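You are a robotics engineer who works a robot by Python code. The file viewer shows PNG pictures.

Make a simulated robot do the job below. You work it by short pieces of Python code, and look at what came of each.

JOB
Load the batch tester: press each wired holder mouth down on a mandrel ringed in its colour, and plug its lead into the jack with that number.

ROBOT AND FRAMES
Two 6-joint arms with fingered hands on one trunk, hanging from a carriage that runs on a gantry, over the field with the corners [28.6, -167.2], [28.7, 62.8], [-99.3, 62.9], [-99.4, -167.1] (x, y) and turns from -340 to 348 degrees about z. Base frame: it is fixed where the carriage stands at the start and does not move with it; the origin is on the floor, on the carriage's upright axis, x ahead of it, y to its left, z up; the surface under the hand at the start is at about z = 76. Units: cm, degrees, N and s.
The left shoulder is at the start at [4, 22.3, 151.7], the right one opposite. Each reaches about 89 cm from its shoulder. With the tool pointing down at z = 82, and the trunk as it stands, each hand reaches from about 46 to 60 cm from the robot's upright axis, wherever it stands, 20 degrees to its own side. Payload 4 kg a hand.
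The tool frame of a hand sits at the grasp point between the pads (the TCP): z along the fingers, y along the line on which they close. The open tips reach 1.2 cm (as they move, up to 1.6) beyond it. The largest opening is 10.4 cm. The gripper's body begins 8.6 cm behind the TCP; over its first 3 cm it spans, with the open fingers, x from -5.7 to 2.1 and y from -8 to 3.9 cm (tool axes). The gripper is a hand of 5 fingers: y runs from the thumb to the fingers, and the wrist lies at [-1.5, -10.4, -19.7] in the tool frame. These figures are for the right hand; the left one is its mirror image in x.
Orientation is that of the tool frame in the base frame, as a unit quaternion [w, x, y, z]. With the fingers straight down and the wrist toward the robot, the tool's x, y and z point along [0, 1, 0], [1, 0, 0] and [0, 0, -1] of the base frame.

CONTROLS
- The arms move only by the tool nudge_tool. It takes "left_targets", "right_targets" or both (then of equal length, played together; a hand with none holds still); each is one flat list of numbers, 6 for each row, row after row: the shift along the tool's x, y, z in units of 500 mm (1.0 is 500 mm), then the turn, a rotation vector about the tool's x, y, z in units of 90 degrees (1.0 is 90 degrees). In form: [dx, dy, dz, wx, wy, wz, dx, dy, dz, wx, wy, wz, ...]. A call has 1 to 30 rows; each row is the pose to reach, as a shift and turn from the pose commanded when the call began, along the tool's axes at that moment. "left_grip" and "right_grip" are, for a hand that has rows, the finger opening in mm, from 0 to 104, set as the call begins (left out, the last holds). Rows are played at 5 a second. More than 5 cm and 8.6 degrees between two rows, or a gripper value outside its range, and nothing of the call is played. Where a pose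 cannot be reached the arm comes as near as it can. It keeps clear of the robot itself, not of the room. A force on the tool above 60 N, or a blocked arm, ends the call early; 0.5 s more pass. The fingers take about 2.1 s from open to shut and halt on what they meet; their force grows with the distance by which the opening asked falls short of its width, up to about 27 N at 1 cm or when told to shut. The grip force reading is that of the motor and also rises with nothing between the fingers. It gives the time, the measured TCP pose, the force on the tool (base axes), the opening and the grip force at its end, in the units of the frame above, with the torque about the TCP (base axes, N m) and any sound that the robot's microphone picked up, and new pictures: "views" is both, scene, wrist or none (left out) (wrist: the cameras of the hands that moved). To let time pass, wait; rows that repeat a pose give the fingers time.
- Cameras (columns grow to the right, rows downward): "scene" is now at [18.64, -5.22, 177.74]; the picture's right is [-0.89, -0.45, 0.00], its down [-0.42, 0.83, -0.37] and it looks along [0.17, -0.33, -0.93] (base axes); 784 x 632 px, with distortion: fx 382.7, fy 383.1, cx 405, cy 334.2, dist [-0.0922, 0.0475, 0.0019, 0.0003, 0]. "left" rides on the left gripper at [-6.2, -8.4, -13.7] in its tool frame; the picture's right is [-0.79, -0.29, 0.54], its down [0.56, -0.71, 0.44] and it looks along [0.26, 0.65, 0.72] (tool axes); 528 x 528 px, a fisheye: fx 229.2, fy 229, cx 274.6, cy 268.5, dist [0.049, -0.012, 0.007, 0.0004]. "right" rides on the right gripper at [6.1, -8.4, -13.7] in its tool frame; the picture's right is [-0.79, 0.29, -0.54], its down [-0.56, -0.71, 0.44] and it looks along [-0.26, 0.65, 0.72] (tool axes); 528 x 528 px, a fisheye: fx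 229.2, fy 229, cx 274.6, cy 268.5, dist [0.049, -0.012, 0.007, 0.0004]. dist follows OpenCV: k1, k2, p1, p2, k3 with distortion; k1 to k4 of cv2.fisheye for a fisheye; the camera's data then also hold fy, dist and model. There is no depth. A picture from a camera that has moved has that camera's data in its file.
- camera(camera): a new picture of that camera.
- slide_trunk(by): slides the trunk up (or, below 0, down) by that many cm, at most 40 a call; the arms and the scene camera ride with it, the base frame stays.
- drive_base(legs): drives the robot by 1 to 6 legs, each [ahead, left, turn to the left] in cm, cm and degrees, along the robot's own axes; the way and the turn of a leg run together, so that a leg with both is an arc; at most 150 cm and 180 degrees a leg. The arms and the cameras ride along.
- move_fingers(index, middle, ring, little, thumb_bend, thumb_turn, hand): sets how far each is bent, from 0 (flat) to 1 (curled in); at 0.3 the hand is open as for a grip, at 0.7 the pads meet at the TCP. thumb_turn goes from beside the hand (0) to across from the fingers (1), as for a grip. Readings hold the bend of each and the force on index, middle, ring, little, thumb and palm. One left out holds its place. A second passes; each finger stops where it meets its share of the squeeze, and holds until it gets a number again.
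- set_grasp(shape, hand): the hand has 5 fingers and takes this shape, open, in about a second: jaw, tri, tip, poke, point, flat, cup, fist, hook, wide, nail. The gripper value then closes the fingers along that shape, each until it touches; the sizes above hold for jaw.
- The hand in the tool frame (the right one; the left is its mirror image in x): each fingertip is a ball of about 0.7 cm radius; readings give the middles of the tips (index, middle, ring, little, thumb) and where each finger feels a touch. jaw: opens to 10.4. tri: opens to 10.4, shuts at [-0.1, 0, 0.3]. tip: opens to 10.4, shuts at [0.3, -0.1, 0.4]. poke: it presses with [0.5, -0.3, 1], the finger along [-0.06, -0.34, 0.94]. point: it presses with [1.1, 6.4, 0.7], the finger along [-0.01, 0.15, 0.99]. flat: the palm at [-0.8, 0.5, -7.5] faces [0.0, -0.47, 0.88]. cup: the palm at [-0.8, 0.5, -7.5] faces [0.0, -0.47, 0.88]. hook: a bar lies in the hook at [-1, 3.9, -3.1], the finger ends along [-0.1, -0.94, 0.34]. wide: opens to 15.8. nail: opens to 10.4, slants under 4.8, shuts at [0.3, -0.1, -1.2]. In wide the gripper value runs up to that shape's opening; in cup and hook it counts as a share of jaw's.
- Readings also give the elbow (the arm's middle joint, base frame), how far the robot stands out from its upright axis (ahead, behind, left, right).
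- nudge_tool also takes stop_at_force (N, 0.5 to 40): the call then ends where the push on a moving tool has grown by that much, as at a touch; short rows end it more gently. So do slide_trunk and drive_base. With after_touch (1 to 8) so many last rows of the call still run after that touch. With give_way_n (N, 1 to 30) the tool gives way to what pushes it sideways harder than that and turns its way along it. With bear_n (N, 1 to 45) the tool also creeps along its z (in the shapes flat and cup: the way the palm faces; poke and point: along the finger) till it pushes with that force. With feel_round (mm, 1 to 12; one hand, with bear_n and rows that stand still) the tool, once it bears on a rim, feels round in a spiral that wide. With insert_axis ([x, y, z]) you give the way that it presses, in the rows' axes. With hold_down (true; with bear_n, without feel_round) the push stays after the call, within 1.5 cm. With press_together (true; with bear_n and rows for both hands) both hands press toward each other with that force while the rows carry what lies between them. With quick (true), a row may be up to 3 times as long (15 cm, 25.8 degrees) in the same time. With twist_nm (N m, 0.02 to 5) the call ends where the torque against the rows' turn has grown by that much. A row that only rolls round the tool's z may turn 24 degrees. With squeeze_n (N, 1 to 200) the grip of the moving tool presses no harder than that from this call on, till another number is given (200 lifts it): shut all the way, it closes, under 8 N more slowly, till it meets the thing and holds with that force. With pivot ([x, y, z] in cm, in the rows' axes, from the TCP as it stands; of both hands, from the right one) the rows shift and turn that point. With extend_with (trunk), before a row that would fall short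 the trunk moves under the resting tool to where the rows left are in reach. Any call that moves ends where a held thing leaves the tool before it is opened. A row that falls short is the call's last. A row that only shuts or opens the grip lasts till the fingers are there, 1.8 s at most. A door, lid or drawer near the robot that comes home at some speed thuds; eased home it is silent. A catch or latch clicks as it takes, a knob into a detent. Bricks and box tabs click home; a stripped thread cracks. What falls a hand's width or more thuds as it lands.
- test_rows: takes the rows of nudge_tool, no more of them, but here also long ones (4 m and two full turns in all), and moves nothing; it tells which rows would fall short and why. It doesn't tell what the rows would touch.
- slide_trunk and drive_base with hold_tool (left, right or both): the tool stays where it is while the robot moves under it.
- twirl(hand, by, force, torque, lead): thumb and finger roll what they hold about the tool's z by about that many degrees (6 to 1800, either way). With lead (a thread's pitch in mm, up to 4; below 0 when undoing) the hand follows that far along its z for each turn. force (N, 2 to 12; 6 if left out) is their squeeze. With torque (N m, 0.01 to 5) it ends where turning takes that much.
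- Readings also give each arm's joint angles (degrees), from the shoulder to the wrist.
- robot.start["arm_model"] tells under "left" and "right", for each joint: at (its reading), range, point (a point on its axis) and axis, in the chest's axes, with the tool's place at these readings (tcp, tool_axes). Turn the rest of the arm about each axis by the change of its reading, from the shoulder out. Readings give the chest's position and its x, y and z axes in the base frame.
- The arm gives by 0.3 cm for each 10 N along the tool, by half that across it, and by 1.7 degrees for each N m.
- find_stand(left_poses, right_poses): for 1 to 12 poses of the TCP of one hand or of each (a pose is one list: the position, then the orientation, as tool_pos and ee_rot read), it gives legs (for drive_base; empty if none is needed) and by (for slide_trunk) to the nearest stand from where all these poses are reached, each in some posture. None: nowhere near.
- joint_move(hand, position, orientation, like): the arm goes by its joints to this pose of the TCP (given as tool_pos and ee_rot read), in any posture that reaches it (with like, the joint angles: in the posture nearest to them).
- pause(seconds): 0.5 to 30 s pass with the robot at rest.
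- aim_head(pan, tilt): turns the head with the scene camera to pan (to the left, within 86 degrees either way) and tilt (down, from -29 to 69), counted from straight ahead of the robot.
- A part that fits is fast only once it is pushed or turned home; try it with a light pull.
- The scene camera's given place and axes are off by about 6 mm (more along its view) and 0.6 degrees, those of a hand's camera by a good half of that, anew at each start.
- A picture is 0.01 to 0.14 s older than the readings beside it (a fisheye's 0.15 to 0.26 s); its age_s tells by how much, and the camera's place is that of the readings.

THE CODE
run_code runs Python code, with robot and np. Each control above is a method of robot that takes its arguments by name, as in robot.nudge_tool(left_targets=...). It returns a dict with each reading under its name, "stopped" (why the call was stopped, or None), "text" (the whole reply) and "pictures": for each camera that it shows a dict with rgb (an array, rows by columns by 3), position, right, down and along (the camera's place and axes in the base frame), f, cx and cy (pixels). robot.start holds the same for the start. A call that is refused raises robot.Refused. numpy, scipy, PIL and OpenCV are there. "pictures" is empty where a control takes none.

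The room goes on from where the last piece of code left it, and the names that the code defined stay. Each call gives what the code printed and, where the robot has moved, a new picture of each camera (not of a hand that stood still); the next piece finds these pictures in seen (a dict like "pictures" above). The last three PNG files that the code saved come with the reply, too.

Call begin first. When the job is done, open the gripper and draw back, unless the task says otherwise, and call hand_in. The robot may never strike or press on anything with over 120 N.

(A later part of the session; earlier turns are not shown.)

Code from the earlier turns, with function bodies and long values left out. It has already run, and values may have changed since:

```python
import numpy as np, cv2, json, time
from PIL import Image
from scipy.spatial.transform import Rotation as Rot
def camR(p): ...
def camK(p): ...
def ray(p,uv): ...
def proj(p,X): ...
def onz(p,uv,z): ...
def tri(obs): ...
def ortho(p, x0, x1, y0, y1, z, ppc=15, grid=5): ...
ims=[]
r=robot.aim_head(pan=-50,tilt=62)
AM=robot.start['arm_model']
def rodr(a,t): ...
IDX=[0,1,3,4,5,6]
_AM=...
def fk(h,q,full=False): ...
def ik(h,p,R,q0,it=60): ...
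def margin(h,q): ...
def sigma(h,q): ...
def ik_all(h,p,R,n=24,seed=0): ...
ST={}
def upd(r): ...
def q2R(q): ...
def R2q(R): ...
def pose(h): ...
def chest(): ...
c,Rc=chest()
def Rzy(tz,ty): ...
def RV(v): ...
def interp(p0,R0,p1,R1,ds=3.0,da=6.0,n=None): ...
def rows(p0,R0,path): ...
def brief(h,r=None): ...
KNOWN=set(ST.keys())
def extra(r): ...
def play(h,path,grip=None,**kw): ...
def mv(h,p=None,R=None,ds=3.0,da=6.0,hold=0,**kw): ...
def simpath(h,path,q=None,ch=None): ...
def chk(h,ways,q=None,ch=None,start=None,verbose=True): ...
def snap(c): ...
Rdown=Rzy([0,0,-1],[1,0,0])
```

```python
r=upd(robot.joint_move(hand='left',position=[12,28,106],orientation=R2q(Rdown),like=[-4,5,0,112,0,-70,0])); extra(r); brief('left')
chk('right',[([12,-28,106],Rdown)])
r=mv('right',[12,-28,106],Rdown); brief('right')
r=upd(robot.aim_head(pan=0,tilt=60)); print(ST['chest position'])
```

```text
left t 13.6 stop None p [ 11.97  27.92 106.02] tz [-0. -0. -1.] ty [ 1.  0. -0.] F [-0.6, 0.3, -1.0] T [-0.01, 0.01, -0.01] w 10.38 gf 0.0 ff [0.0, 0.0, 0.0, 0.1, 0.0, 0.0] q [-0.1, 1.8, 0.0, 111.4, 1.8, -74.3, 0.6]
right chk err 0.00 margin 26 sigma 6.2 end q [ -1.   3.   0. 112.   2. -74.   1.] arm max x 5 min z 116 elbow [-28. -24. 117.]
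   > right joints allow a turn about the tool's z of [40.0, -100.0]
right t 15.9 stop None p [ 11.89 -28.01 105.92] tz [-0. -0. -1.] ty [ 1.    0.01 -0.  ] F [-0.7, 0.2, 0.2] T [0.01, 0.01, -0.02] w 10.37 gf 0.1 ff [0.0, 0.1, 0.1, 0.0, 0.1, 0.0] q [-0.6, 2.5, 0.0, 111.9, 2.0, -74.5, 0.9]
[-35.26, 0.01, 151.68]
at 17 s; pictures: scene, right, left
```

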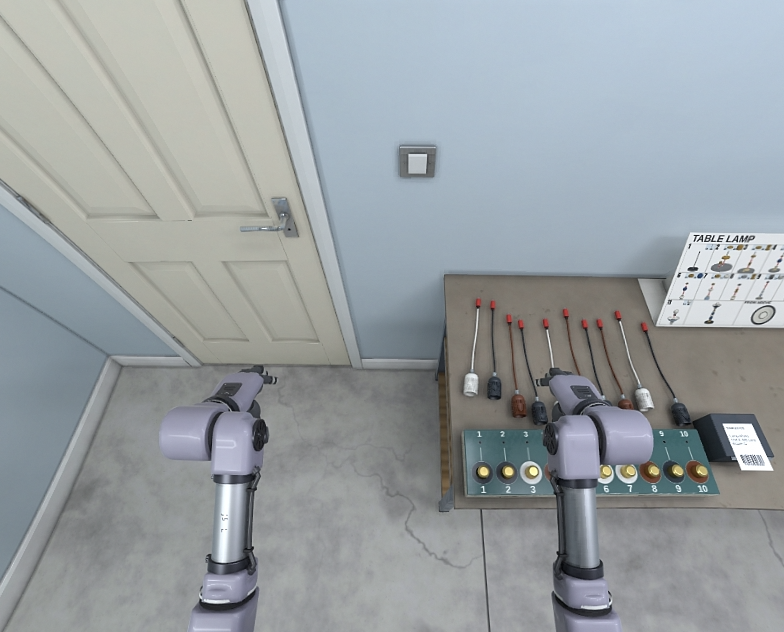

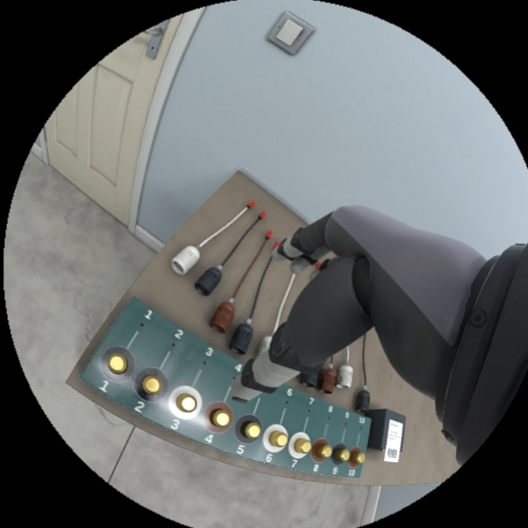

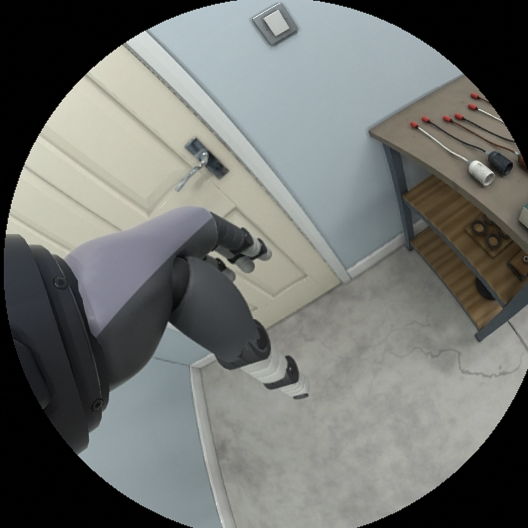

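```python
CAMT={}
for h in('left','right'):
    p=snap(h); tp,tR=p['tool']; CAMT[h]=(tR.T@(p['position']-tp),tR.T@camR(p)); print(h,CAMT[h])
RL=Rzy([0,-0.3,-1],[0.3,-1,0])
o=chk('left',[([20,16,104],RL)])
o=chk('right',[([12,-10,110],Rdown)])
o=chk('right',[([12,-12,108],Rzy([0,0,-1],[1,0.2,0]))])
```

```text
left (array([ -5.98,  -8.42, -13.62]), array([[-0.79,  0.56,  0.26],
       [-0.29, -0.7 ,  0.65],
       [ 0.54,  0.44,  0.72]]))
right (array([  6.15,  -8.35, -13.62]), array([[-0.79, -0.56, -0.26],
       [ 0.29, -0.7 ,  0.65],
       [-0.54,  0.44,  0.72]]))
left chk err 0.00 margin 26 sigma 8.4 end q [ 27.   6.   0.  73.  58. -87. -70.] arm max x 19 min z 117 elbow [-13.  26. 123.]
right chk err 12.78 margin 0 sigma 8.8 end q [  2. -23.   0. 110. -33. -72. -13.] arm max x 5 min z 117 elbow [-27.  -9. 120.]
right chk err 4.51 margin 0 sigma 8.9 end q [  2. -23.   0. 110. -17. -75. -20.] arm max x 5 min z 117 elbow [-27.  -9. 120.]
at 17 s; pictures: none, as the robot has not moved
```

```python
RL=Rzy([0,-0.5,-1],[0.2,-1,0])
o=chk('left',[([17,3,104],RL)])
o=chk('right',[([12,-20,110],Rdown)])
mv('right',[12,-20,110],Rdown); mv('left',[17,3,104],RL); brief('left');brief('right')
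def view(p,target,fov=40,size=500,up=(0,0,1)):
    # pinhole re-rendering that looks at target
    z=np.array(target,float)-p['position']; z/=np.linalg.norm(z); x=np.cross(z,up); x/=np.linalg.norm(x); y=np.cross(z,x)
    f=size/2/np.tan(np.radians(fov/2)); u,v=np.meshgrid(np.arange(size),np.arange(size))
    D=((u-size/2)/f)[...,None]*x+((v-size/2)/f)[...,None]*y+z
    uv=proj(p,p['position']+D.reshape(-1,3)).reshape(size,size,2).astype(np.float32)
    o=cv2.remap(p['rgb'],uv[...,0],uv[...,1],cv2.INTER_CUBIC)
    return dict(rgb=o,position=p['position'],right=x,down=y,along=z,f=f,fy=f,cx=size/2,cy=size/2,dist=np.zeros(5),model='radial')
def sheet(ims,name,cols=3,labels=None):
    ims=[np.array(i['rgb'] if isinstance(i,dict) else i) for i in ims]
    H=max(i.shape[0] for i in ims);W=max(i.shape[1] for i in ims); n=len(ims); cols=min(cols,n); R=(n+cols-1)//cols
    o=np.zeros((R*H,cols*W,3),np.uint8)
    for k,i in enumerate(ims):
        i=i.copy()
        if labels: cv2.putText(i,str(labels[k]),(5,20),cv2.FONT_HERSHEY_SIMPLEX,0.6,(255,255,0),2)
        o[k//cols*H:k//cols*H+i.shape[0],k%cols*W:k%cols*W+i.shape[1]]=i
    Image.fromarray(o).save(name)
def grip(h,g,n=1,**kw):
    r=upd(robot.nudge_tool(**{h+'_targets':[0.0]*(6*n),h+'_grip':g},**kw)); extra(r); return r
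ims=[];lab=[]
for sh in('tri','tip','nail'):
    upd(robot.set_grasp(shape=sh,hand='right'))
    for g in(55,40,15):
        grip('right',g,3)
        print(sh,g,ST['right_gripper_width'],ST['right_bend'],ST['right_fingertips'])
        ims.append(view(snap('left'),pose('right')[0]+[0,0,4],40,440)); lab.append('%s %d'%(sh,g))
sheet(ims,'a.png',3,lab)
```

```text
left chk err 0.00 margin 18 sigma 8.7 end q [ 22.  -5.   0.  76.  57. -85. -72.] arm max x 17 min z 114 elbow [-16.  19. 121.]
right chk err 0.00 margin 7 sigma 8.6 end q [  3. -16.   0. 115. -14. -80.  -7.] arm max x 5 min z 117 elbow [-27. -13. 119.]
   > right hand out of reach, approached as far as the arm can row 4 (row 4: the arm would meet the robot's body; short by 2.3 cm and 0.0 degrees)
   > right joints allow a turn about the tool's z of [0.0, -90.0]
   > left joints allow a turn about the tool's z of [60.0, -30.0]
left t 22.4 stop None p [ 17.02   3.   103.84] tz [-0.   -0.45 -0.89] ty [ 0.22 -0.87  0.44] F [0.7, -0.5, 0.5] T [0.0, 0.02, 0.01] w 10.38 gf 0.1 ff [0.0, 0.1, 0.1, 0.0, 0.1, 0.0] q [22.5, -5.4, 0.0, 75.1, 56.9, -85.3, -72.5]
right t 22.4 stop None p [ 12.19 -22.05 109.02] tz [-0.  0. -1.] ty [ 1. -0. -0.] F [-0.6, 0.9, 0.2] T [-0.01, 0.02, 0.02] w 10.37 gf 0.0 ff [0.0, 0.1, 0.1, 0.0, 0.1, 0.0] q [2.1, -11.4, 0.0, 114.4, -9.8, -79.1, -4.3]
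   > left_mean force [0.23, -0.01, 0.05]
   > right_mean force [-0.01, -0.19, 0.04]
   > right joints allow a turn about the tool's z of [0.0, -90.0]
tri 55 5.45 [0.49, 0.49, 0.95, 0.96, 0.49, 1.0] [[0.87, 3.5, 0.39], [-0.99, 3.48, 0.35], [-2.57, -0.69, -5.46], [-4.22, -1.03, -6.14], [0.02, -3.5, 0.32]]
   > left_mean force [0.16, 0.06, -0.05]
   > right_mean force [-0.21, -0.07, -0.03]
   > right joints allow a turn about the tool's z of [0.0, -90.0]
tri 40 3.99 [0.55, 0.54, 0.95, 0.96, 0.55, 1.0] [[0.81, 2.74, 0.38], [-0.96, 2.69, 0.42], [-2.59, -0.75, -5.57], [-4.22, -1.03, -6.14], [0.03, -2.77, 0.31]]
   > left_mean force [-0.13, 0.12, 0.08]
   > right_mean force [-0.22, 0.17, -0.06]
   > right joints allow a turn about the tool's z of [0.0, -90.0]
tri 15 1.57 [0.64, 0.65, 0.95, 0.96, 0.64, 1.0] [[0.65, 1.54, 0.37], [-0.99, 1.43, 0.3], [-2.59, -0.67, -5.55], [-4.22, -1.03, -6.14], [-0.03, -1.5, 0.31]]
   > left_mean force [-0.07, -0.12, -0.05]
   > right_mean force [0.18, 0.02, 0.01]
   > right joints allow a turn about the tool's z of [0.0, -90.0]
tip 55 5.37 [0.49, 0.93, 0.95, 0.96, 0.5, 1.0] [[0.85, 3.28, 0.37], [-0.96, -0.38, -4.72], [-2.59, -0.67, -5.55], [-4.22, -1.03, -6.14], [0.06, -3.52, 0.31]]
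   > left_mean force [0.09, 0.17, 0.19]
   > right_mean force [0.15, 0.12, -0.03]
   > right joints allow a turn about the tool's z of [0.0, -90.0]
tip 40 3.95 [0.55, 0.93, 0.95, 0.96, 0.55, 1.0] [[0.77, 2.62, 0.41], [-0.96, -0.38, -4.72], [-2.59, -0.67, -5.55], [-4.22, -1.03, -6.14], [-0.01, -2.82, 0.25]]
   > left_mean force [-0.11, 0.27, 0.0]
   > right_mean force [0.07, -0.02, -0.02]
   > right joints allow a turn about the tool's z of [0.0, -90.0]
tip 15 1.41 [0.65, 0.93, 0.95, 0.96, 0.65, 1.0] [[0.68, 1.46, 0.37], [-0.96, -0.38, -4.72], [-2.59, -0.67, -5.55], [-4.22, -1.03, -6.14], [0.01, -1.51, 0.28]]
   > left_mean force [-0.1, -0.04, -0.22]
   > right_mean force [0.19, -0.03, 0.17]
   > right joints allow a turn about the tool's z of [0.0, -90.0]
nail 55 5.51 [0.54, 0.93, 0.95, 0.96, 0.38, 1.0] [[0.93, 3.4, -0.71], [-0.96, -0.38, -4.72], [-2.59, -0.67, -5.55], [-4.22, -1.03, -6.14], [-0.03, -3.69, -0.88]]
   > left_mean force [-0.04, -0.13, 0.03]
   > right_mean force [0.1, -0.09, 0.2]
   > right joints allow a turn about the tool's z of [0.0, -90.0]
nail 40 4.0 [0.65, 0.93, 0.95, 0.96, 0.43, 1.0] [[0.74, 2.57, -1.26], [-0.96, -0.38, -4.72], [-2.58, -0.71, -5.66], [-4.22, -1.03, -6.14], [0.02, -2.78, -1.28]]
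   > left_mean force [-0.22, -0.11, 0.12]
   > right_mean force [0.02, 0.07, -0.06]
   > right joints allow a turn about the tool's z of [0.0, -90.0]
nail 15 1.45 [0.73, 0.93, 0.95, 0.96, 0.5, 1.0] [[0.65, 1.43, -1.21], [-0.96, -0.38, -4.72], [-2.56, -0.68, -5.48], [-4.22, -1.03, -6.14], [-0.02, -1.52, -1.27]]
at 40 s; pictures: scene, right, left, a.png
```

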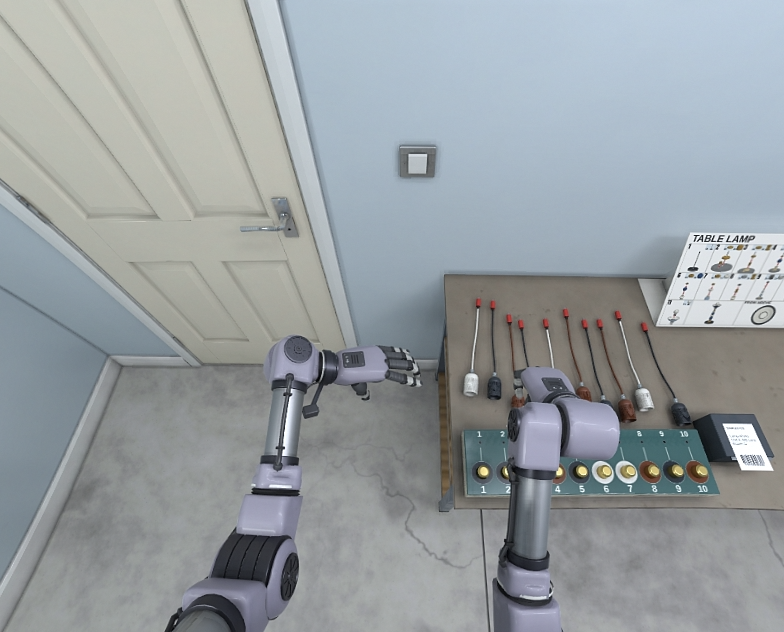

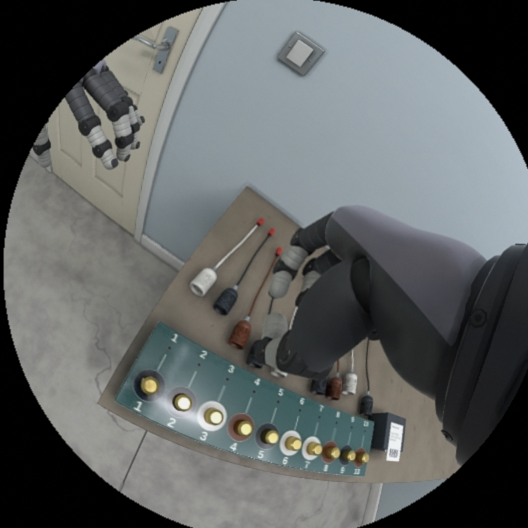

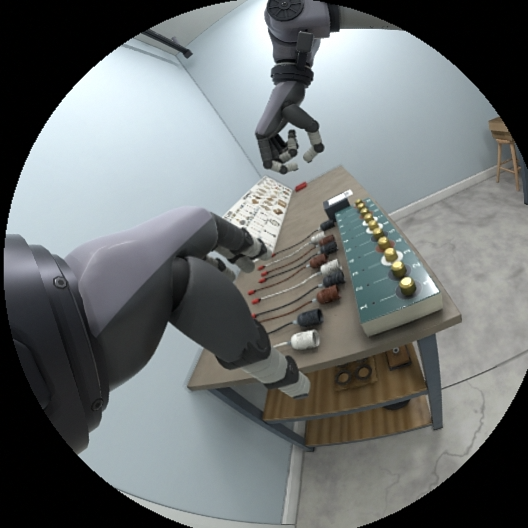

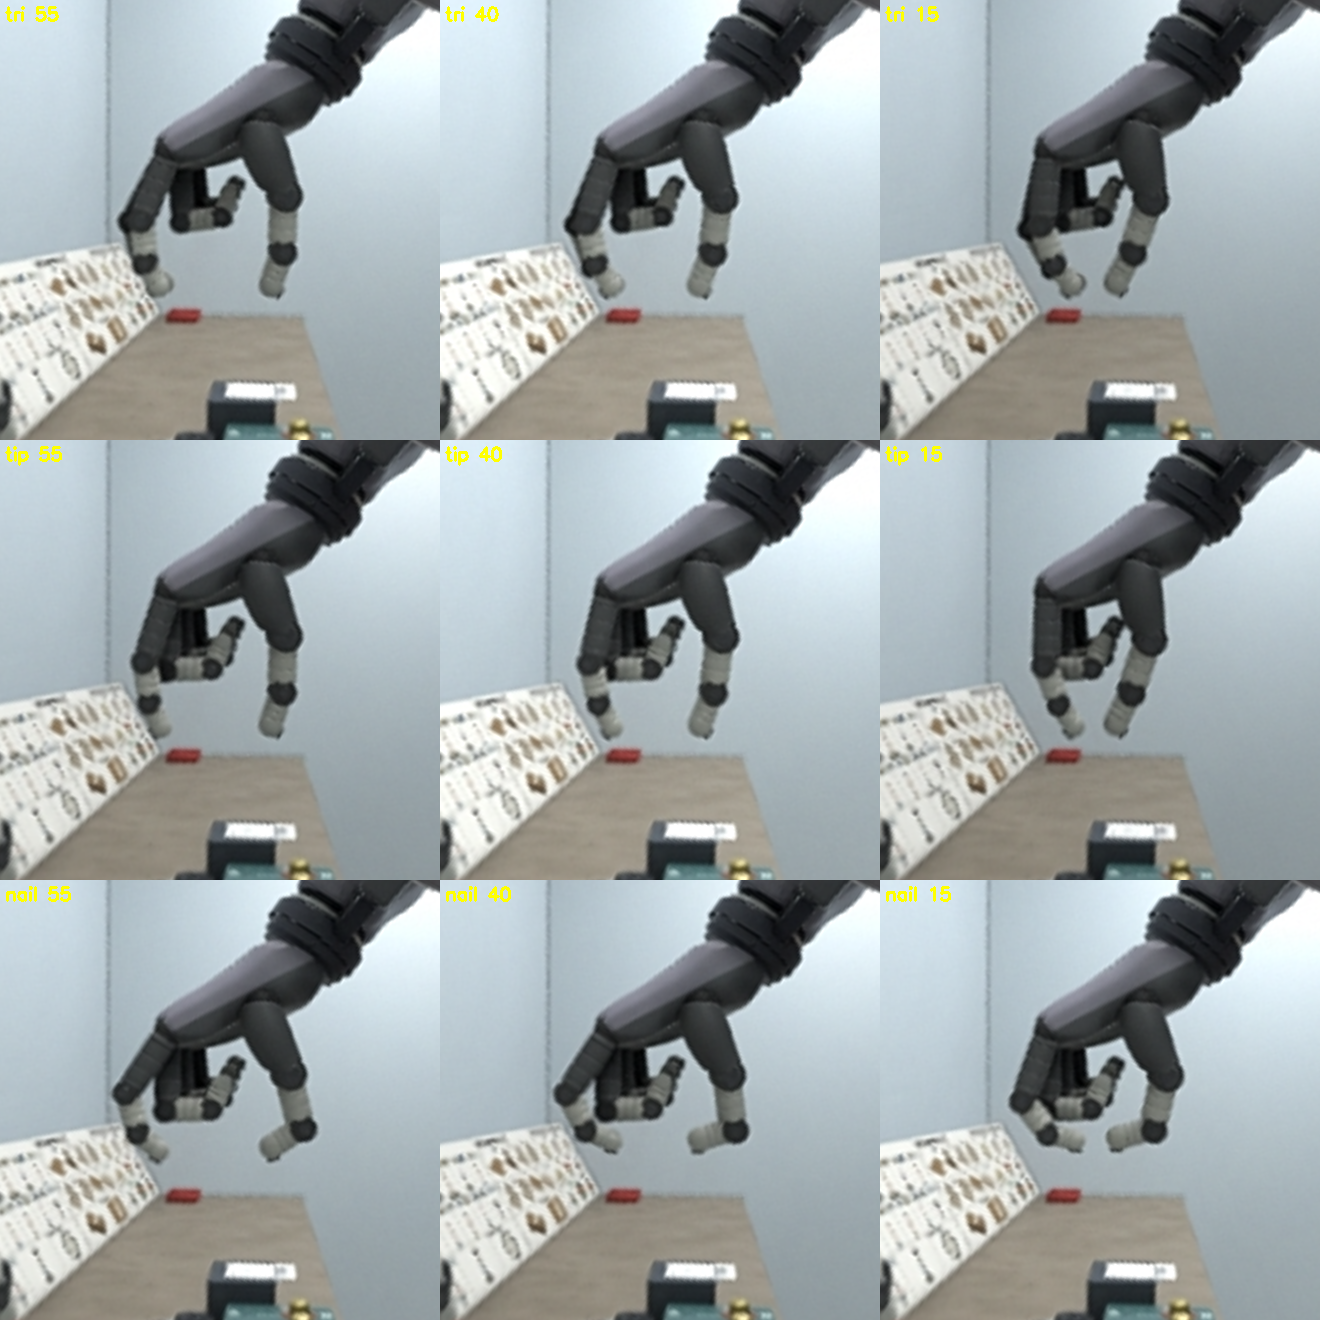

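```python
KNOWN|={'left_mean force','right_mean force',"right joints allow a turn about the tool's z of","left joints allow a turn about the tool's z of"}
mv('right',[12,-30,108],Rdown); mv('left',[12,28,108],Rdown)
for h in('left','right'):
    upd(robot.set_grasp(shape='tri',hand=h)); grip(h,45,2)
def base(): 
    c,Rc=chest(); return c[0],c[1],np.degrees(np.arctan2(Rc[1,0],Rc[0,0]))
def drive(x,y,hd,**kw):
    bx,by,bh=base(); dh=(hd-bh+180)%360-180
    # straight leg first, then turn in place
    d=RV([0,0,-bh])@np.array([x-bx,y-by,0]); legs=[]
    if np.hypot(d[0],d[1])>0.3: legs.append([float(d[0]),float(d[1]),0.0])
    if abs(dh)>0.5: legs.append([0.0,0.0,float(dh)])
    if not legs: return
    r=upd(robot.drive_base(legs=legs,**kw)); extra(r); print('base',np.round(base(),1)); return r
drive(-42,-48,0)
brief('left');brief('right')
```

```text
base [-42.  -46.8   0.3]
left t 53.7 stop None p [  5.27 -18.53 108.09] tz [ 0.  0. -1.] ty [ 1. -0.  0.] F [-0.2, -0.2, 0.4] T [0.0, 0.03, 0.01] w 4.46 gf 0.0 ff [0.0, 0.0, 0.1, 0.0, 0.0, 0.0] q [1.2, 2.1, 0.0, 113.9, 1.9, -78.1, 0.4]
right t 53.7 stop None p [  5.12 -76.46 108.06] tz [-0.  0. -1.] ty [ 1. -0. -0.] F [-0.1, -0.4, 0.4] T [0.0, -0.02, -0.03] w 4.56 gf 0.1 ff [0.0, 0.0, 0.0, 0.0, 0.0, 0.1] q [-0.2, 6.9, 0.0, 114.8, 5.4, -77.5, 3.4]
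at 54 s; pictures: scene, right, left
```

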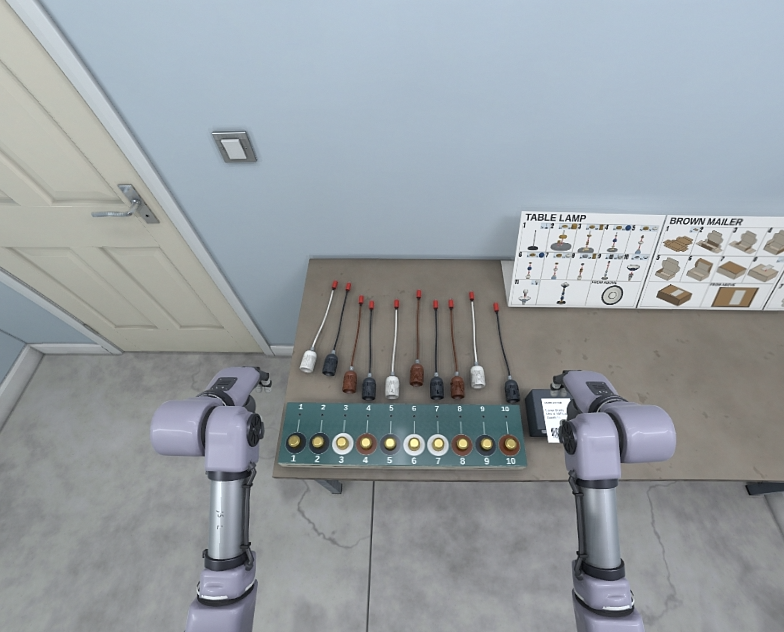

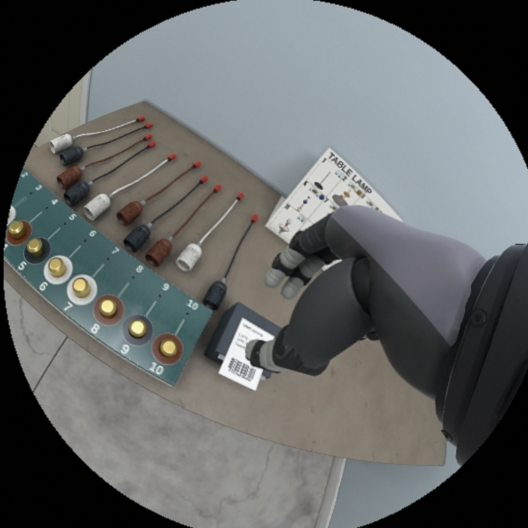

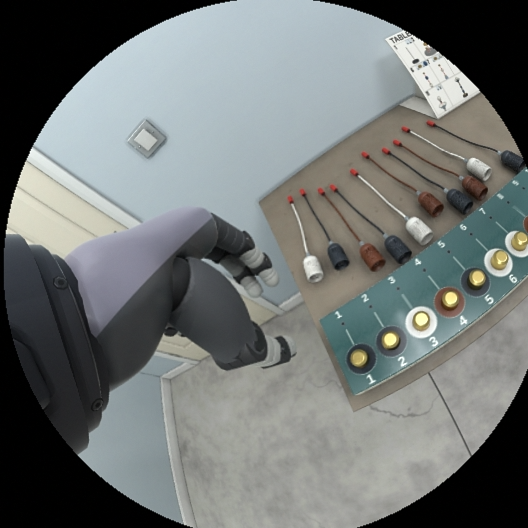

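```python
def handsph(h,w=4.5):
    a=w/2
    S=np.array([[0.8,a+0.7,0.4,.75],[-1,a+0.7,0.4,.75],[0,-a-0.7,0.3,.75],
      [0.9,a+1.5,-1,.85],[-1,a+1.8,-1,.85],[1,a*.7+2.4,-3.2,1],[-1,a*.7+2.8,-3.2,1],[0,-a-1.7,-1.5,.9],[0,-a*.7-2.6,-4.3,1.1],[0.5,-3.5,-8,1.8],
      [-2.8,2,-3.5,.9],[-2.7,0,-3.6,.9],[-4.7,2,-4.3,.9],[-4.5,0,-4.5,.9],[1,2.7,-7.5,1.3],[-4.7,2.2,-7.8,1.3],
      [-1.5,-2,-10,3.7],[-1.5,-5.5,-13,3.5],[-1.5,-10.4,-19.7,6],[6.3,-8.9,-14.4,2.5]])
    if h=='left': S[:,0]*=-1
    return S
def sdbox(P,lo,hi):
    lo=np.array(lo,float);hi=np.array(hi,float); d=np.maximum(lo-P,P-hi); return np.linalg.norm(np.maximum(d,0),axis=-1)+np.minimum(d.max(-1),0)
BOX={'table':([-3.5,-200,0],[70,-12,76]),'tester':([-1.5,-81,76],[15.5,-15,79]),'printer':([5,-98,76],[19,-80.5,87]),'wall':([69.5,-300,0],[100,300,300]),'sign':([49,-200,76],[70,-79.5,108])}
def clear(h,p,R,pts=None,w=4.5,skip=0):
    S=handsph(h,w)[skip:]; P=p+S[:,:3]@R.T; rad=S[:,3]
    if pts is not None:
        ex=[pts[2]+(pts[4]-pts[2])*0, pts[3]]
        fa=pts[3]-pts[2]
        P=np.vstack([P,pts[2],pts[3],(pts[3]+pts[4])/2,pts[4]]); rad=np.r_[rad,7,6,7,7]
    return {k:float((sdbox(P,*b)-rad).min().round(1)) for k,b in BOX.items()}
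def chk2(h,ways,q=None,ch=None,start=None,w=4.5,skip=0):
    p0,R0=start or pose(h); 
    for p,R in ways:
        p=np.array(p,float); path=interp(p0,R0,p,R); o=simpath(h,path,q,ch); q=o[-1][0]; p0,R0=p,R
        cs=[clear(h,a,b,x[4],w,skip) for (a,b),x in zip(path,o)]; cm={k:min(c[k] for c in cs) for k in BOX}
        k=min(cm,key=cm.get)
        print(h,p,'err %.2f sig %.1f rollmin %.0f'%(max(x[1] for x in o),min(x[3] for x in o),min(x[0][1] for x in o)),'q',q[IDX].round(0),'clear',k,cm[k])
    return q
CR=[([10,-68,96],Rdown),([8,-62,89],Rzy([0,0,-1],[1,0.8,0])),([10,-52,88],Rzy([0,0,-1],[0.2,1,0])),([4,-54,88],Rzy([0.5,0,-0.87],[0,1,0])),
    ([0,-52,88],Rzy([0.87,0,-0.5],[0,1,0])),([20,-54,88],Rzy([-0.3,0,-1],[0.2,1,0])),([18,-60,88],Rzy([0,0.5,-0.87],[1,0,0])),([12,-62,92],Rzy([-0.3,0.3,-1],[1,0,0])),([10,-76,108],Rdown)]
M=np.diag([1,-1,1.]);Mx=np.diag([-1,1,1.])
CL=[([p[0],-94-p[1],p[2]],M@R@Mx) for p,R in CR]
chk2('right',CR);chk2('left',CL)
```

```text
right [ 10. -68.  96.] err 0.00 sig 8.8 rollmin -8 q [  6.  -8.  85.  -9. -54.   1.] clear printer 13.6
right [  8. -62.  89.] err 0.00 sig 8.9 rollmin -8 q [  9.  -6.  73.  20. -54. -47.] clear tester 8.8
right [ 10. -52.  88.] err 0.01 sig 4.4 rollmin -11 q [ 31. -11.  39.  30. -63. -86.] clear tester 7.8
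right [  4. -54.  88.] err 0.01 sig 6.8 rollmin -12 q [   2.  -12.   78.   32.  -58. -114.] clear tester 7.5
right [  0. -52.  88.] err 0.01 sig 5.0 rollmin -13 q [ -13.  -11.   83.   66.  -36. -163.] clear tester 7.4
right [ 20. -54.  88.] err 10.60 sig 0.6 rollmin -14 q [ 45.  -7.  25.  27. -72. -74.] clear tester 7.4
right [ 18. -60.  88.] err 9.84 sig 0.8 rollmin -6 q [ 31.  -2.  35.  43. -32. -19.] clear tester 7.9
right [ 12. -62.  92.] err 0.01 sig 5.4 rollmin -6 q [ 21.  -6.  63.  11. -62.   1.] clear tester 9.1
right [ 10. -76. 108.] err 0.00 sig 9.6 rollmin -5 q [  8.   5. 105.   4. -76.   2.] clear tester 12.9
left [ 10. -26.  96.] err 0.00 sig 8.8 rollmin -9 q [  6.  -9.  84. -10. -54.   1.] clear tester 15.8
left [  8. -32.  89.] err 0.00 sig 8.8 rollmin -9 q [ 10.  -7.  72.  19. -54. -47.] clear tester 8.8
left [ 10. -42.  88.] err 0.01 sig 4.0 rollmin -12 q [ 32. -12.  37.  29. -62. -86.] clear tester 7.8
left [  4. -40.  88.] err 0.01 sig 6.5 rollmin -13 q [   2.  -13.   78.   31.  -58. -115.] clear tester 7.5
left [  0. -42.  88.] err 0.01 sig 5.0 rollmin -14 q [ -12.  -12.   82.   65.  -37. -164.] clear tester 7.4
left [ 20. -40.  88.] err 9.03 sig 0.0 rollmin -15 q [ 38.  -9.  37.  27. -71. -72.] clear tester 7.4
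left [ 18. -34.  88.] err 8.54 sig 0.0 rollmin -8 q [ 48.  -1.   3.  68. -25. -48.] clear tester 7.9
left [ 12. -32.  92.] err 163.35 sig 0.3 rollmin -7 q [ 21.  -7.  62.  10. -61.   1.] clear tester 9.1
left [ 10. -18. 108.] err 0.00 sig 9.6 rollmin -6 q [  9.   3. 105.   3. -76.   0.] clear tester 12.9
at 54 s; pictures: none, as the robot has not moved
```

```python
r=upd(robot.slide_trunk(by=-8)); extra(r); print(ST['chest position'])
CR=[([10,-70,96],Rdown),([8,-65,90],Rzy([0,0,-1],[1,0.8,0])),([10,-56,88],Rzy([0,0,-1],[0.2,1,0])),([6,-58,88],Rzy([0.5,0,-0.87],[0,1,0])),
    ([4,-57,88],Rzy([0.8,0,-0.6],[0.1,1,0])),([16,-56,88],Rzy([-0.25,0,-1],[0.2,1,0])),([18,-60,88],Rzy([0,0.5,-0.87],[1,0,0])),([12,-64,92],Rzy([-0.3,0.3,-1],[1,0,0])),([10,-76,102],Rdown)]
CL=[([p[0],-93.6-p[1],p[2]],M@R@Mx) for p,R in CR]
chk2('right',CR);chk2('left',CL)
```

```text
[-41.97, -46.76, 143.68]
right [ 10. -70.  96.] err 0.00 sig 9.1 rollmin -6 q [  7.  -6. 100.  -6. -69.  -1.] clear printer 11.7
right [  8. -65.  90.] err 0.00 sig 9.9 rollmin -6 q [  7.  -3.  93.  20. -71. -40.] clear tester 9.8
right [ 10. -56.  88.] err 0.00 sig 9.4 rollmin -9 q [ 23.  -9.  69.  28. -82. -77.] clear tester 7.8
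right [  6. -58.  88.] err 0.00 sig 9.7 rollmin -9 q [   2.   -9.   94.   31.  -71. -105.] clear tester 7.5
right [  4. -57.  88.] err 0.00 sig 7.3 rollmin -9 q [ -12.   -9.  100.   47.  -48. -130.] clear tester 7.5
right [ 16. -56.  88.] err 2.48 sig 1.6 rollmin -11 q [ 48.  -6.  26.  32. -78. -76.] clear tester 7.5
right [ 18. -60.  88.] err 2.01 sig 0.6 rollmin -5 q [ 20.  -3.  66.  27. -49.  -0.] clear tester 7.8
right [ 12. -64.  92.] err 0.00 sig 8.8 rollmin -4 q [ 19.  -4.  80.  12. -78.   4.] clear tester 9.1
right [ 10. -76. 102.] err 0.00 sig 9.2 rollmin -3 q [  9.   5. 108.   4. -80.   2.] clear printer 12.0
left [ 10.  -23.6  96. ] err 0.00 sig 9.3 rollmin -7 q [  7.  -7.  99.  -7. -69.  -2.] clear tester 15.8
left [  8.  -28.6  90. ] err 0.00 sig 9.9 rollmin -7 q [  8.  -4.  92.  20. -71. -41.] clear tester 9.8
left [ 10.  -37.6  88. ] err 0.00 sig 9.3 rollmin -9 q [ 23.  -9.  68.  27. -82. -78.] clear tester 7.8
left [  6.  -35.6  88. ] err 0.00 sig 9.8 rollmin -10 q [   2.   -9.   94.   31.  -71. -106.] clear tester 7.5
left [  4.  -36.6  88. ] err 0.00 sig 7.3 rollmin -10 q [ -11.   -9.   99.   46.  -49. -131.] clear tester 7.5
left [ 16.  -37.6  88. ] err 2.76 sig 0.5 rollmin -11 q [ 49.  -7.  25.  31. -77. -77.] clear tester 7.5
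left [ 18.  -33.6  88. ] err 151.14 sig 0.0 rollmin -6 q [ -66.  147.   75.   84.   61. -172.] clear tester 7.8
left [ 12.  -29.6  92. ] err 58.40 sig 4.6 rollmin 147 q [ -66.  147.   82.   69.   39. -172.] clear tester 9.1
left [ 10.  -17.6 102. ] err 58.18 sig 2.8 rollmin 147 q [-66. 147. 112. 164.  42.  -0.] clear tester 12.6
at 55 s; pictures: scene, right, left
```

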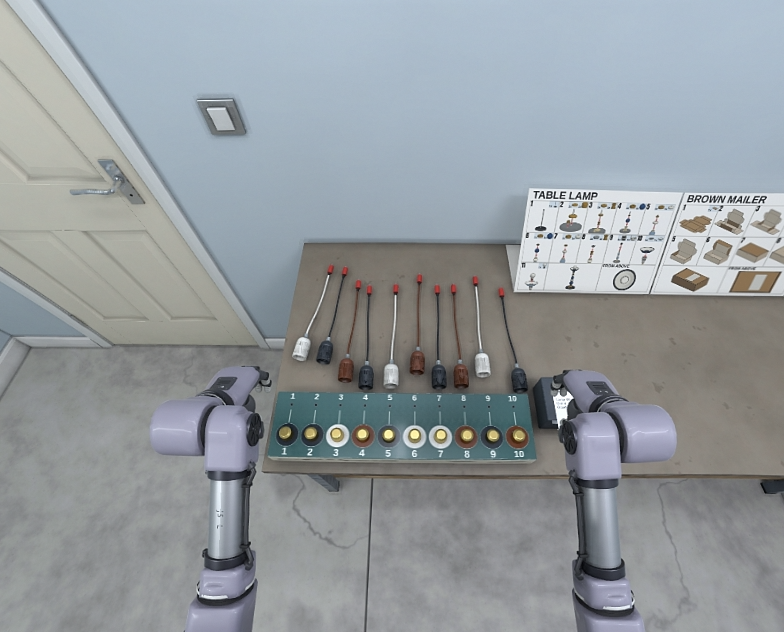

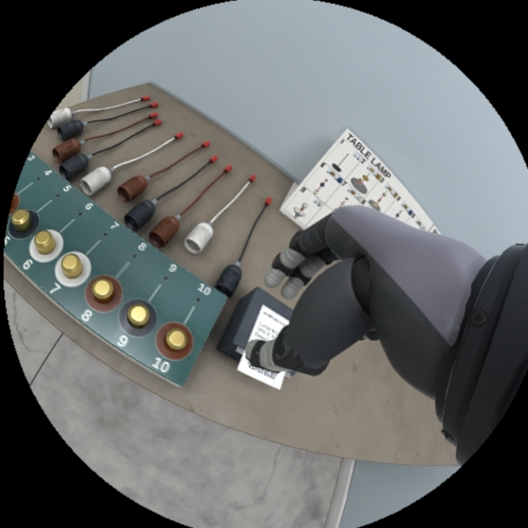

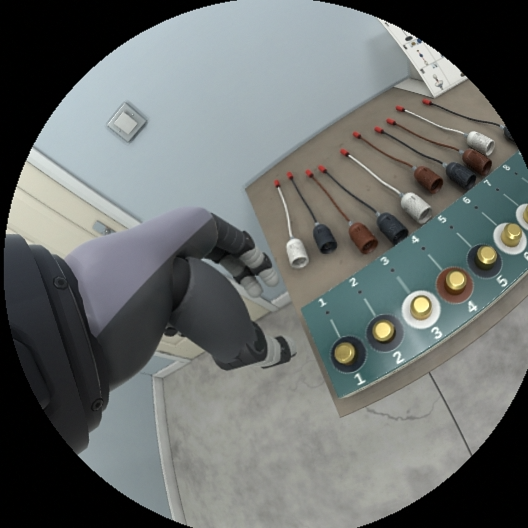

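```python
CR[5]=([11,-57,88],Rzy([-0.15,0,-1],[0.3,1,0]))
CL=[([p[0],-93.6-p[1],p[2]],M@R@Mx) for p,R in CR]
chk2('right',CR)
CAL={'left':[],'right':[]}
def settle(t=0.5): return upd(robot.pause(seconds=t))
t0=time.time()
CAL['right'].append(snap('right'))
for p,R in CR:
    r=mv('right',p,R,hold=1)
    if r['stopped']: break
    settle(); CAL['right'].append(snap('right')); 
    c=CAL['right'][-1]; tp,tR=c['tool']; print(tp-p,np.degrees(Rot.from_matrix(tR@R.T).as_rotvec()),tR.T@(c['position']-tp))
print(time.time()-t0)
sheet(CAL['right'][1:],'a.png',3)
```

```text
right [ 10. -70.  96.] err 0.00 sig 9.1 rollmin -6 q [  7.  -6. 100.  -6. -69.  -1.] clear printer 11.7
right [  8. -65.  90.] err 0.00 sig 9.9 rollmin -6 q [  7.  -3.  93.  20. -71. -40.] clear tester 9.8
right [ 10. -56.  88.] err 0.00 sig 9.4 rollmin -9 q [ 23.  -9.  69.  28. -82. -77.] clear tester 7.8
right [  6. -58.  88.] err 0.00 sig 9.7 rollmin -9 q [   2.   -9.   94.   31.  -71. -105.] clear tester 7.5
right [  4. -57.  88.] err 0.00 sig 7.3 rollmin -9 q [ -12.   -9.  100.   47.  -48. -130.] clear tester 7.5
right [ 11. -57.  88.] err 0.00 sig 7.5 rollmin -11 q [ 29.  -7.  59.  29. -83. -70.] clear tester 7.5
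right [ 18. -60.  88.] err 0.00 sig 7.6 rollmin -6 q [ 20.  -3.  66.  27. -49.  -0.] clear tester 7.6
right [ 12. -64.  92.] err 0.00 sig 8.8 rollmin -4 q [ 19.  -4.  80.  12. -78.   4.] clear tester 9.1
right [ 10. -76. 102.] err 0.00 sig 9.2 rollmin -3 q [  9.   5. 108.   4. -80.   2.] clear printer 12.0
[ 0.09  0.02 -0.29] [ 0.08  0.08 -0.16] [  6.03  -8.39 -13.63]
[-0.09 -0.09  0.08] [-0.2  -0.16  0.05] [  6.1   -8.46 -13.54]
[-0.08 -0.03  0.18] [ 0.21 -0.25  0.06] [  6.05  -8.36 -13.81]
[-0.04  0.02 -0.03] [-0.28  0.23  0.16] [  6.2   -8.48 -13.52]
[ 0.06  0.   -0.07] [ 0.13  0.26 -0.09] [  6.29  -8.49 -13.63]
[-0.01  0.02  0.08] [ 0.23 -0.45 -0.21] [  6.02  -8.4  -13.46]
[-0.03 -0.04 -0.19] [-0.38  0.45  0.2 ] [  6.02  -8.31 -13.82]
[-0.03  0.04  0.04] [ 0.28 -0.16 -0.12] [  5.99  -8.35 -13.69]
[ 0.04 -0.13 -0.02] [-0.08  0.08  0.16] [  6.19  -8.42 -13.59]
36.02597975730896
at 77 s; pictures: scene, right, a.png
```

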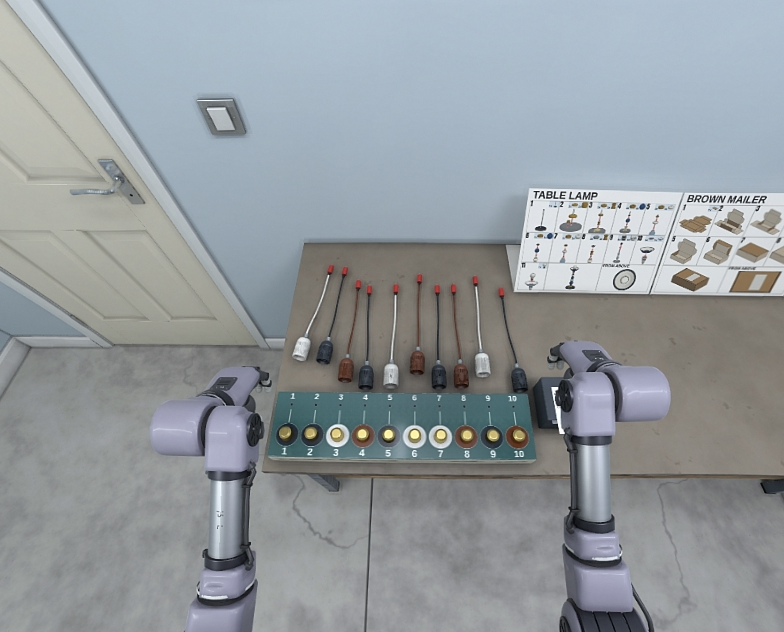

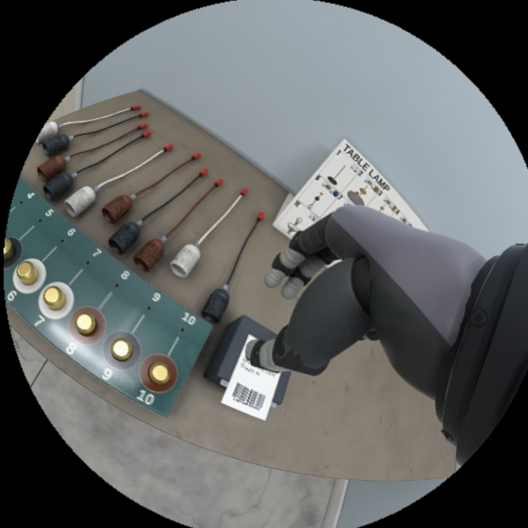

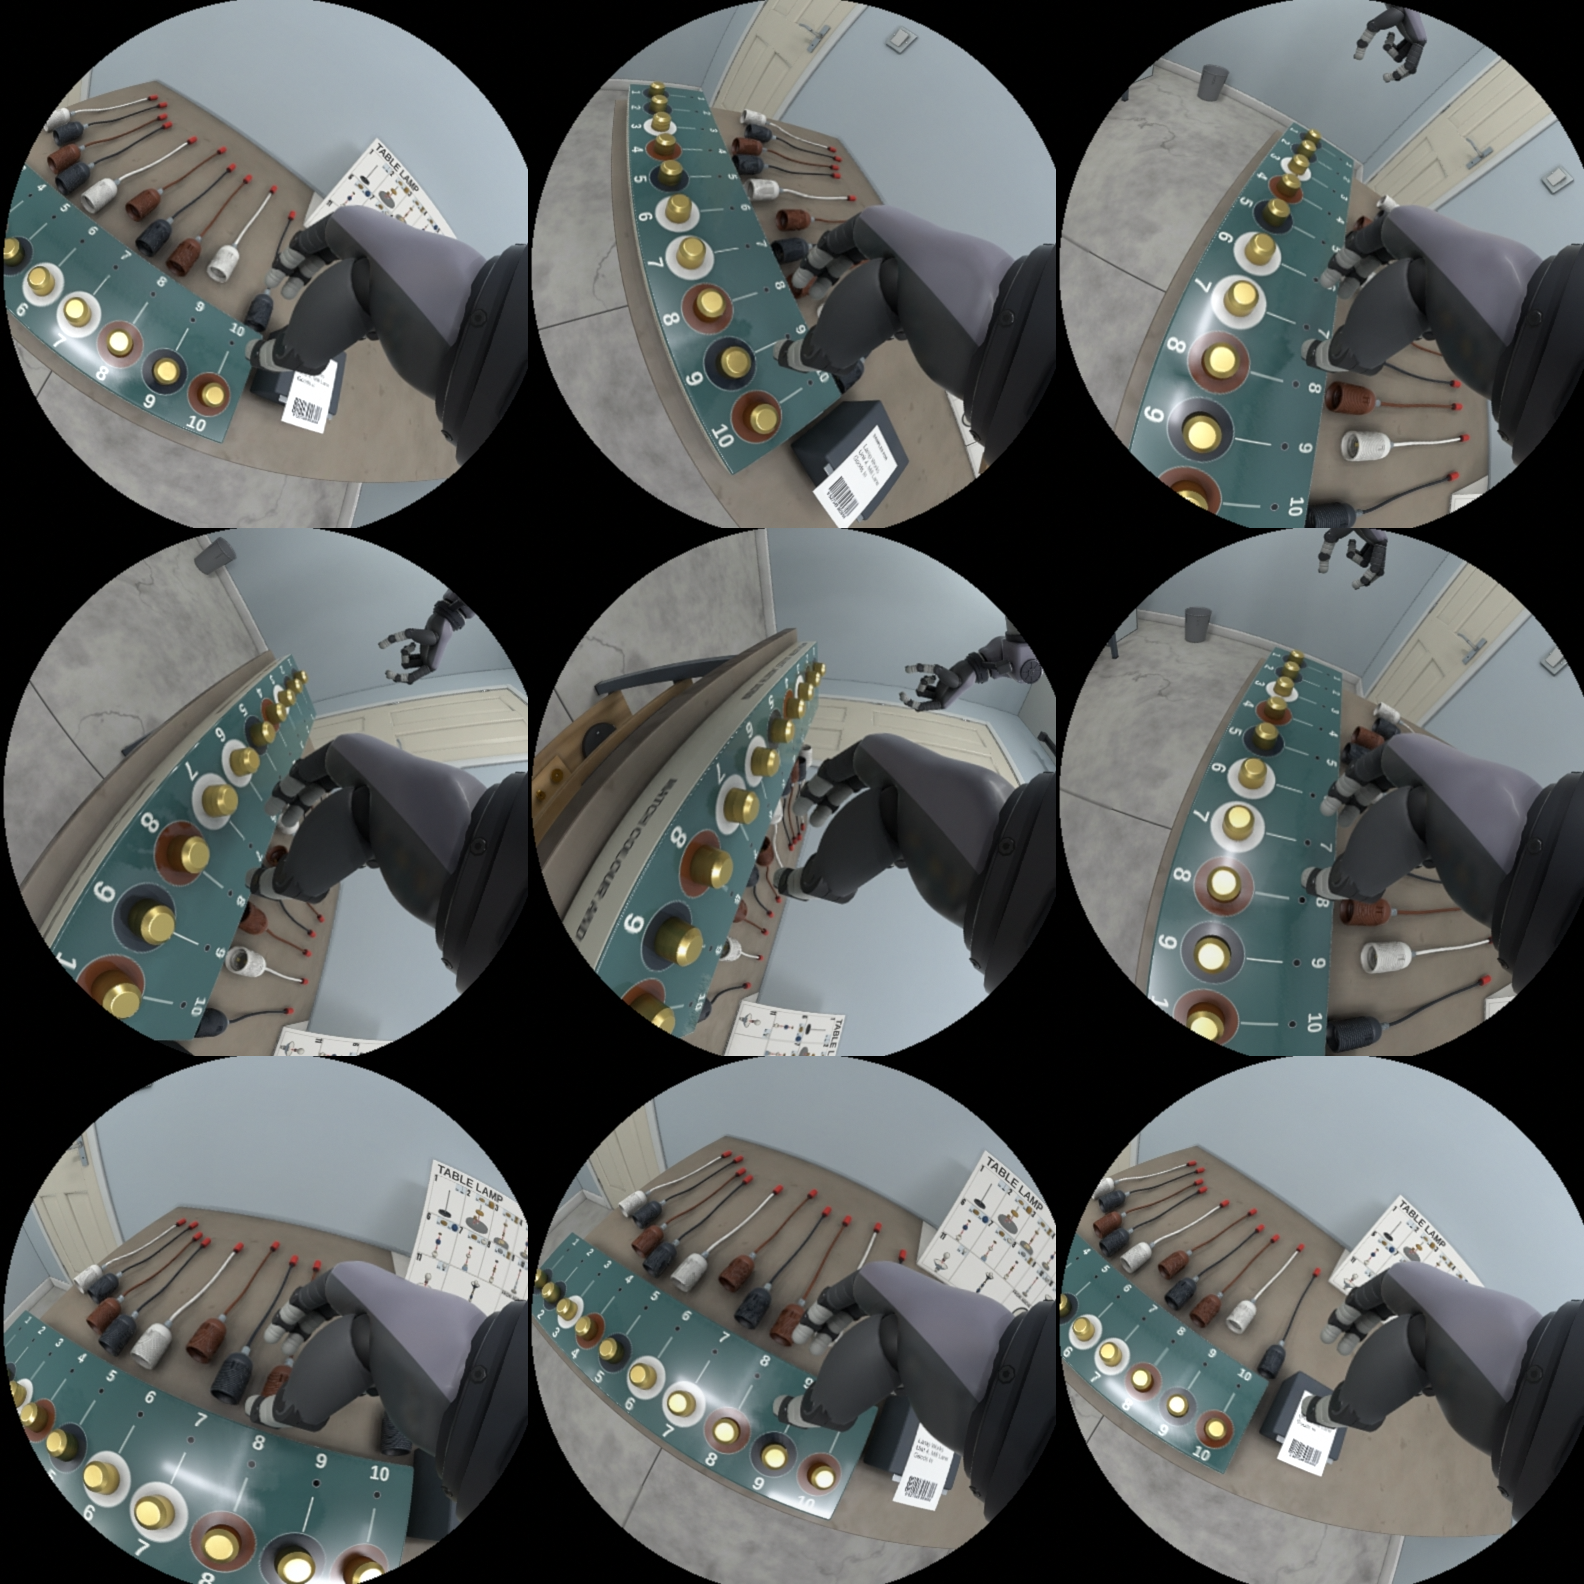

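```python
chk2('left',CL)
CAL['left'].append(snap('left'))
for p,R in CL:
    r=mv('left',p,R,hold=1)
    if r['stopped']: break
    settle(); CAL['left'].append(snap('left')); 
    c=CAL['left'][-1]; tp,tR=c['tool']; print(tp-p,np.degrees(Rot.from_matrix(tR@R.T).as_rotvec()),tR.T@(c['position']-tp),np.degrees(Rot.from_matrix(tR.T@camR(c)@CAMT['left'][1].T).as_rotvec()))
ims=[ortho(c,-3,17,-82,-14,79,20) for c in (CAL['left'][0],CAL['left'][7],CAL['right'][0],CAL['right'][7])]
sheet(ims,'a.png',1)
view(CAL['left'][5],[-1.5,-28,77.5],100,900)['rgb']
Image.fromarray(view(CAL['left'][5],[-1.5,-32,77.5],110,900)['rgb'][250:650]).save('b.png')
```

```text
left [ 10.  -23.6  96. ] err 0.00 sig 9.3 rollmin -7 q [  7.  -7.  99.  -7. -69.  -2.] clear tester 15.8
left [  8.  -28.6  90. ] err 0.00 sig 9.9 rollmin -7 q [  8.  -4.  92.  20. -71. -41.] clear tester 9.8
left [ 10.  -37.6  88. ] err 0.00 sig 9.3 rollmin -9 q [ 23.  -9.  68.  27. -82. -78.] clear tester 7.8
left [  6.  -35.6  88. ] err 0.00 sig 9.8 rollmin -10 q [   2.   -9.   94.   31.  -71. -106.] clear tester 7.5
left [  4.  -36.6  88. ] err 0.00 sig 7.3 rollmin -10 q [ -11.   -9.   99.   46.  -49. -131.] clear tester 7.5
left [ 11.  -36.6  88. ] err 0.01 sig 7.3 rollmin -12 q [ 30.  -8.  57.  29. -83. -70.] clear tester 7.5
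left [ 18.  -33.6  88. ] err 0.00 sig 7.4 rollmin -7 q [ 21.  -4.  65.  27. -49.  -1.] clear tester 7.6
left [ 12.  -29.6  92. ] err 0.00 sig 8.8 rollmin -5 q [ 19.  -5.  80.  11. -78.   3.] clear tester 9.1
left [ 10.  -17.6 102. ] err 0.00 sig 9.3 rollmin -4 q [ 10.   4. 107.   4. -80.   1.] clear tester 12.6
[-0.04 -0.   -0.04] [ 0.08 -0.08 -0.16] [ -6.08  -8.34 -13.81] [ 0.2   0.13 -0.26]
[-0.15 -0.06  0.05] [ 0.05 -0.1   0.25] [ -5.99  -8.3  -13.71] [ 0.01 -0.08 -0.09]
[0.1  0.12 0.02] [-0.11 -0.01 -0.17] [ -6.16  -8.42 -13.7 ] [ 0.07 -0.04 -0.28]
[-0.11  0.02  0.14] [ 0.14  0.34 -0.08] [ -6.1   -8.53 -13.55] [ 0.11  0.01 -0.27]
[ 0.1  -0.02 -0.19] [-0.22 -0.15  0.3 ] [ -6.01  -8.38 -13.8 ] [ 0.01 -0.13  0.05]
[-0.01  0.06  0.02] [ 0.37 -0.01 -0.18] [ -6.17  -8.42 -13.67] [ 0.   -0.02 -0.02]
[0.   0.01 0.07] [-0.11  0.    0.  ] [ -6.2   -8.53 -13.6 ] [ 0.16 -0.12 -0.09]
[-0.01  0.16  0.16] [-0.33  0.13  0.33] [ -6.18  -8.2  -13.62] [ 0.04 -0.02 -0.07]
[ 0.03 -0.41 -0.07] [-0.08  0.08 -0.16] [ -6.13  -8.37 -13.55] [-0.04  0.1  -0.15]
at 99 s; pictures: scene, left, a.png, b.png
```

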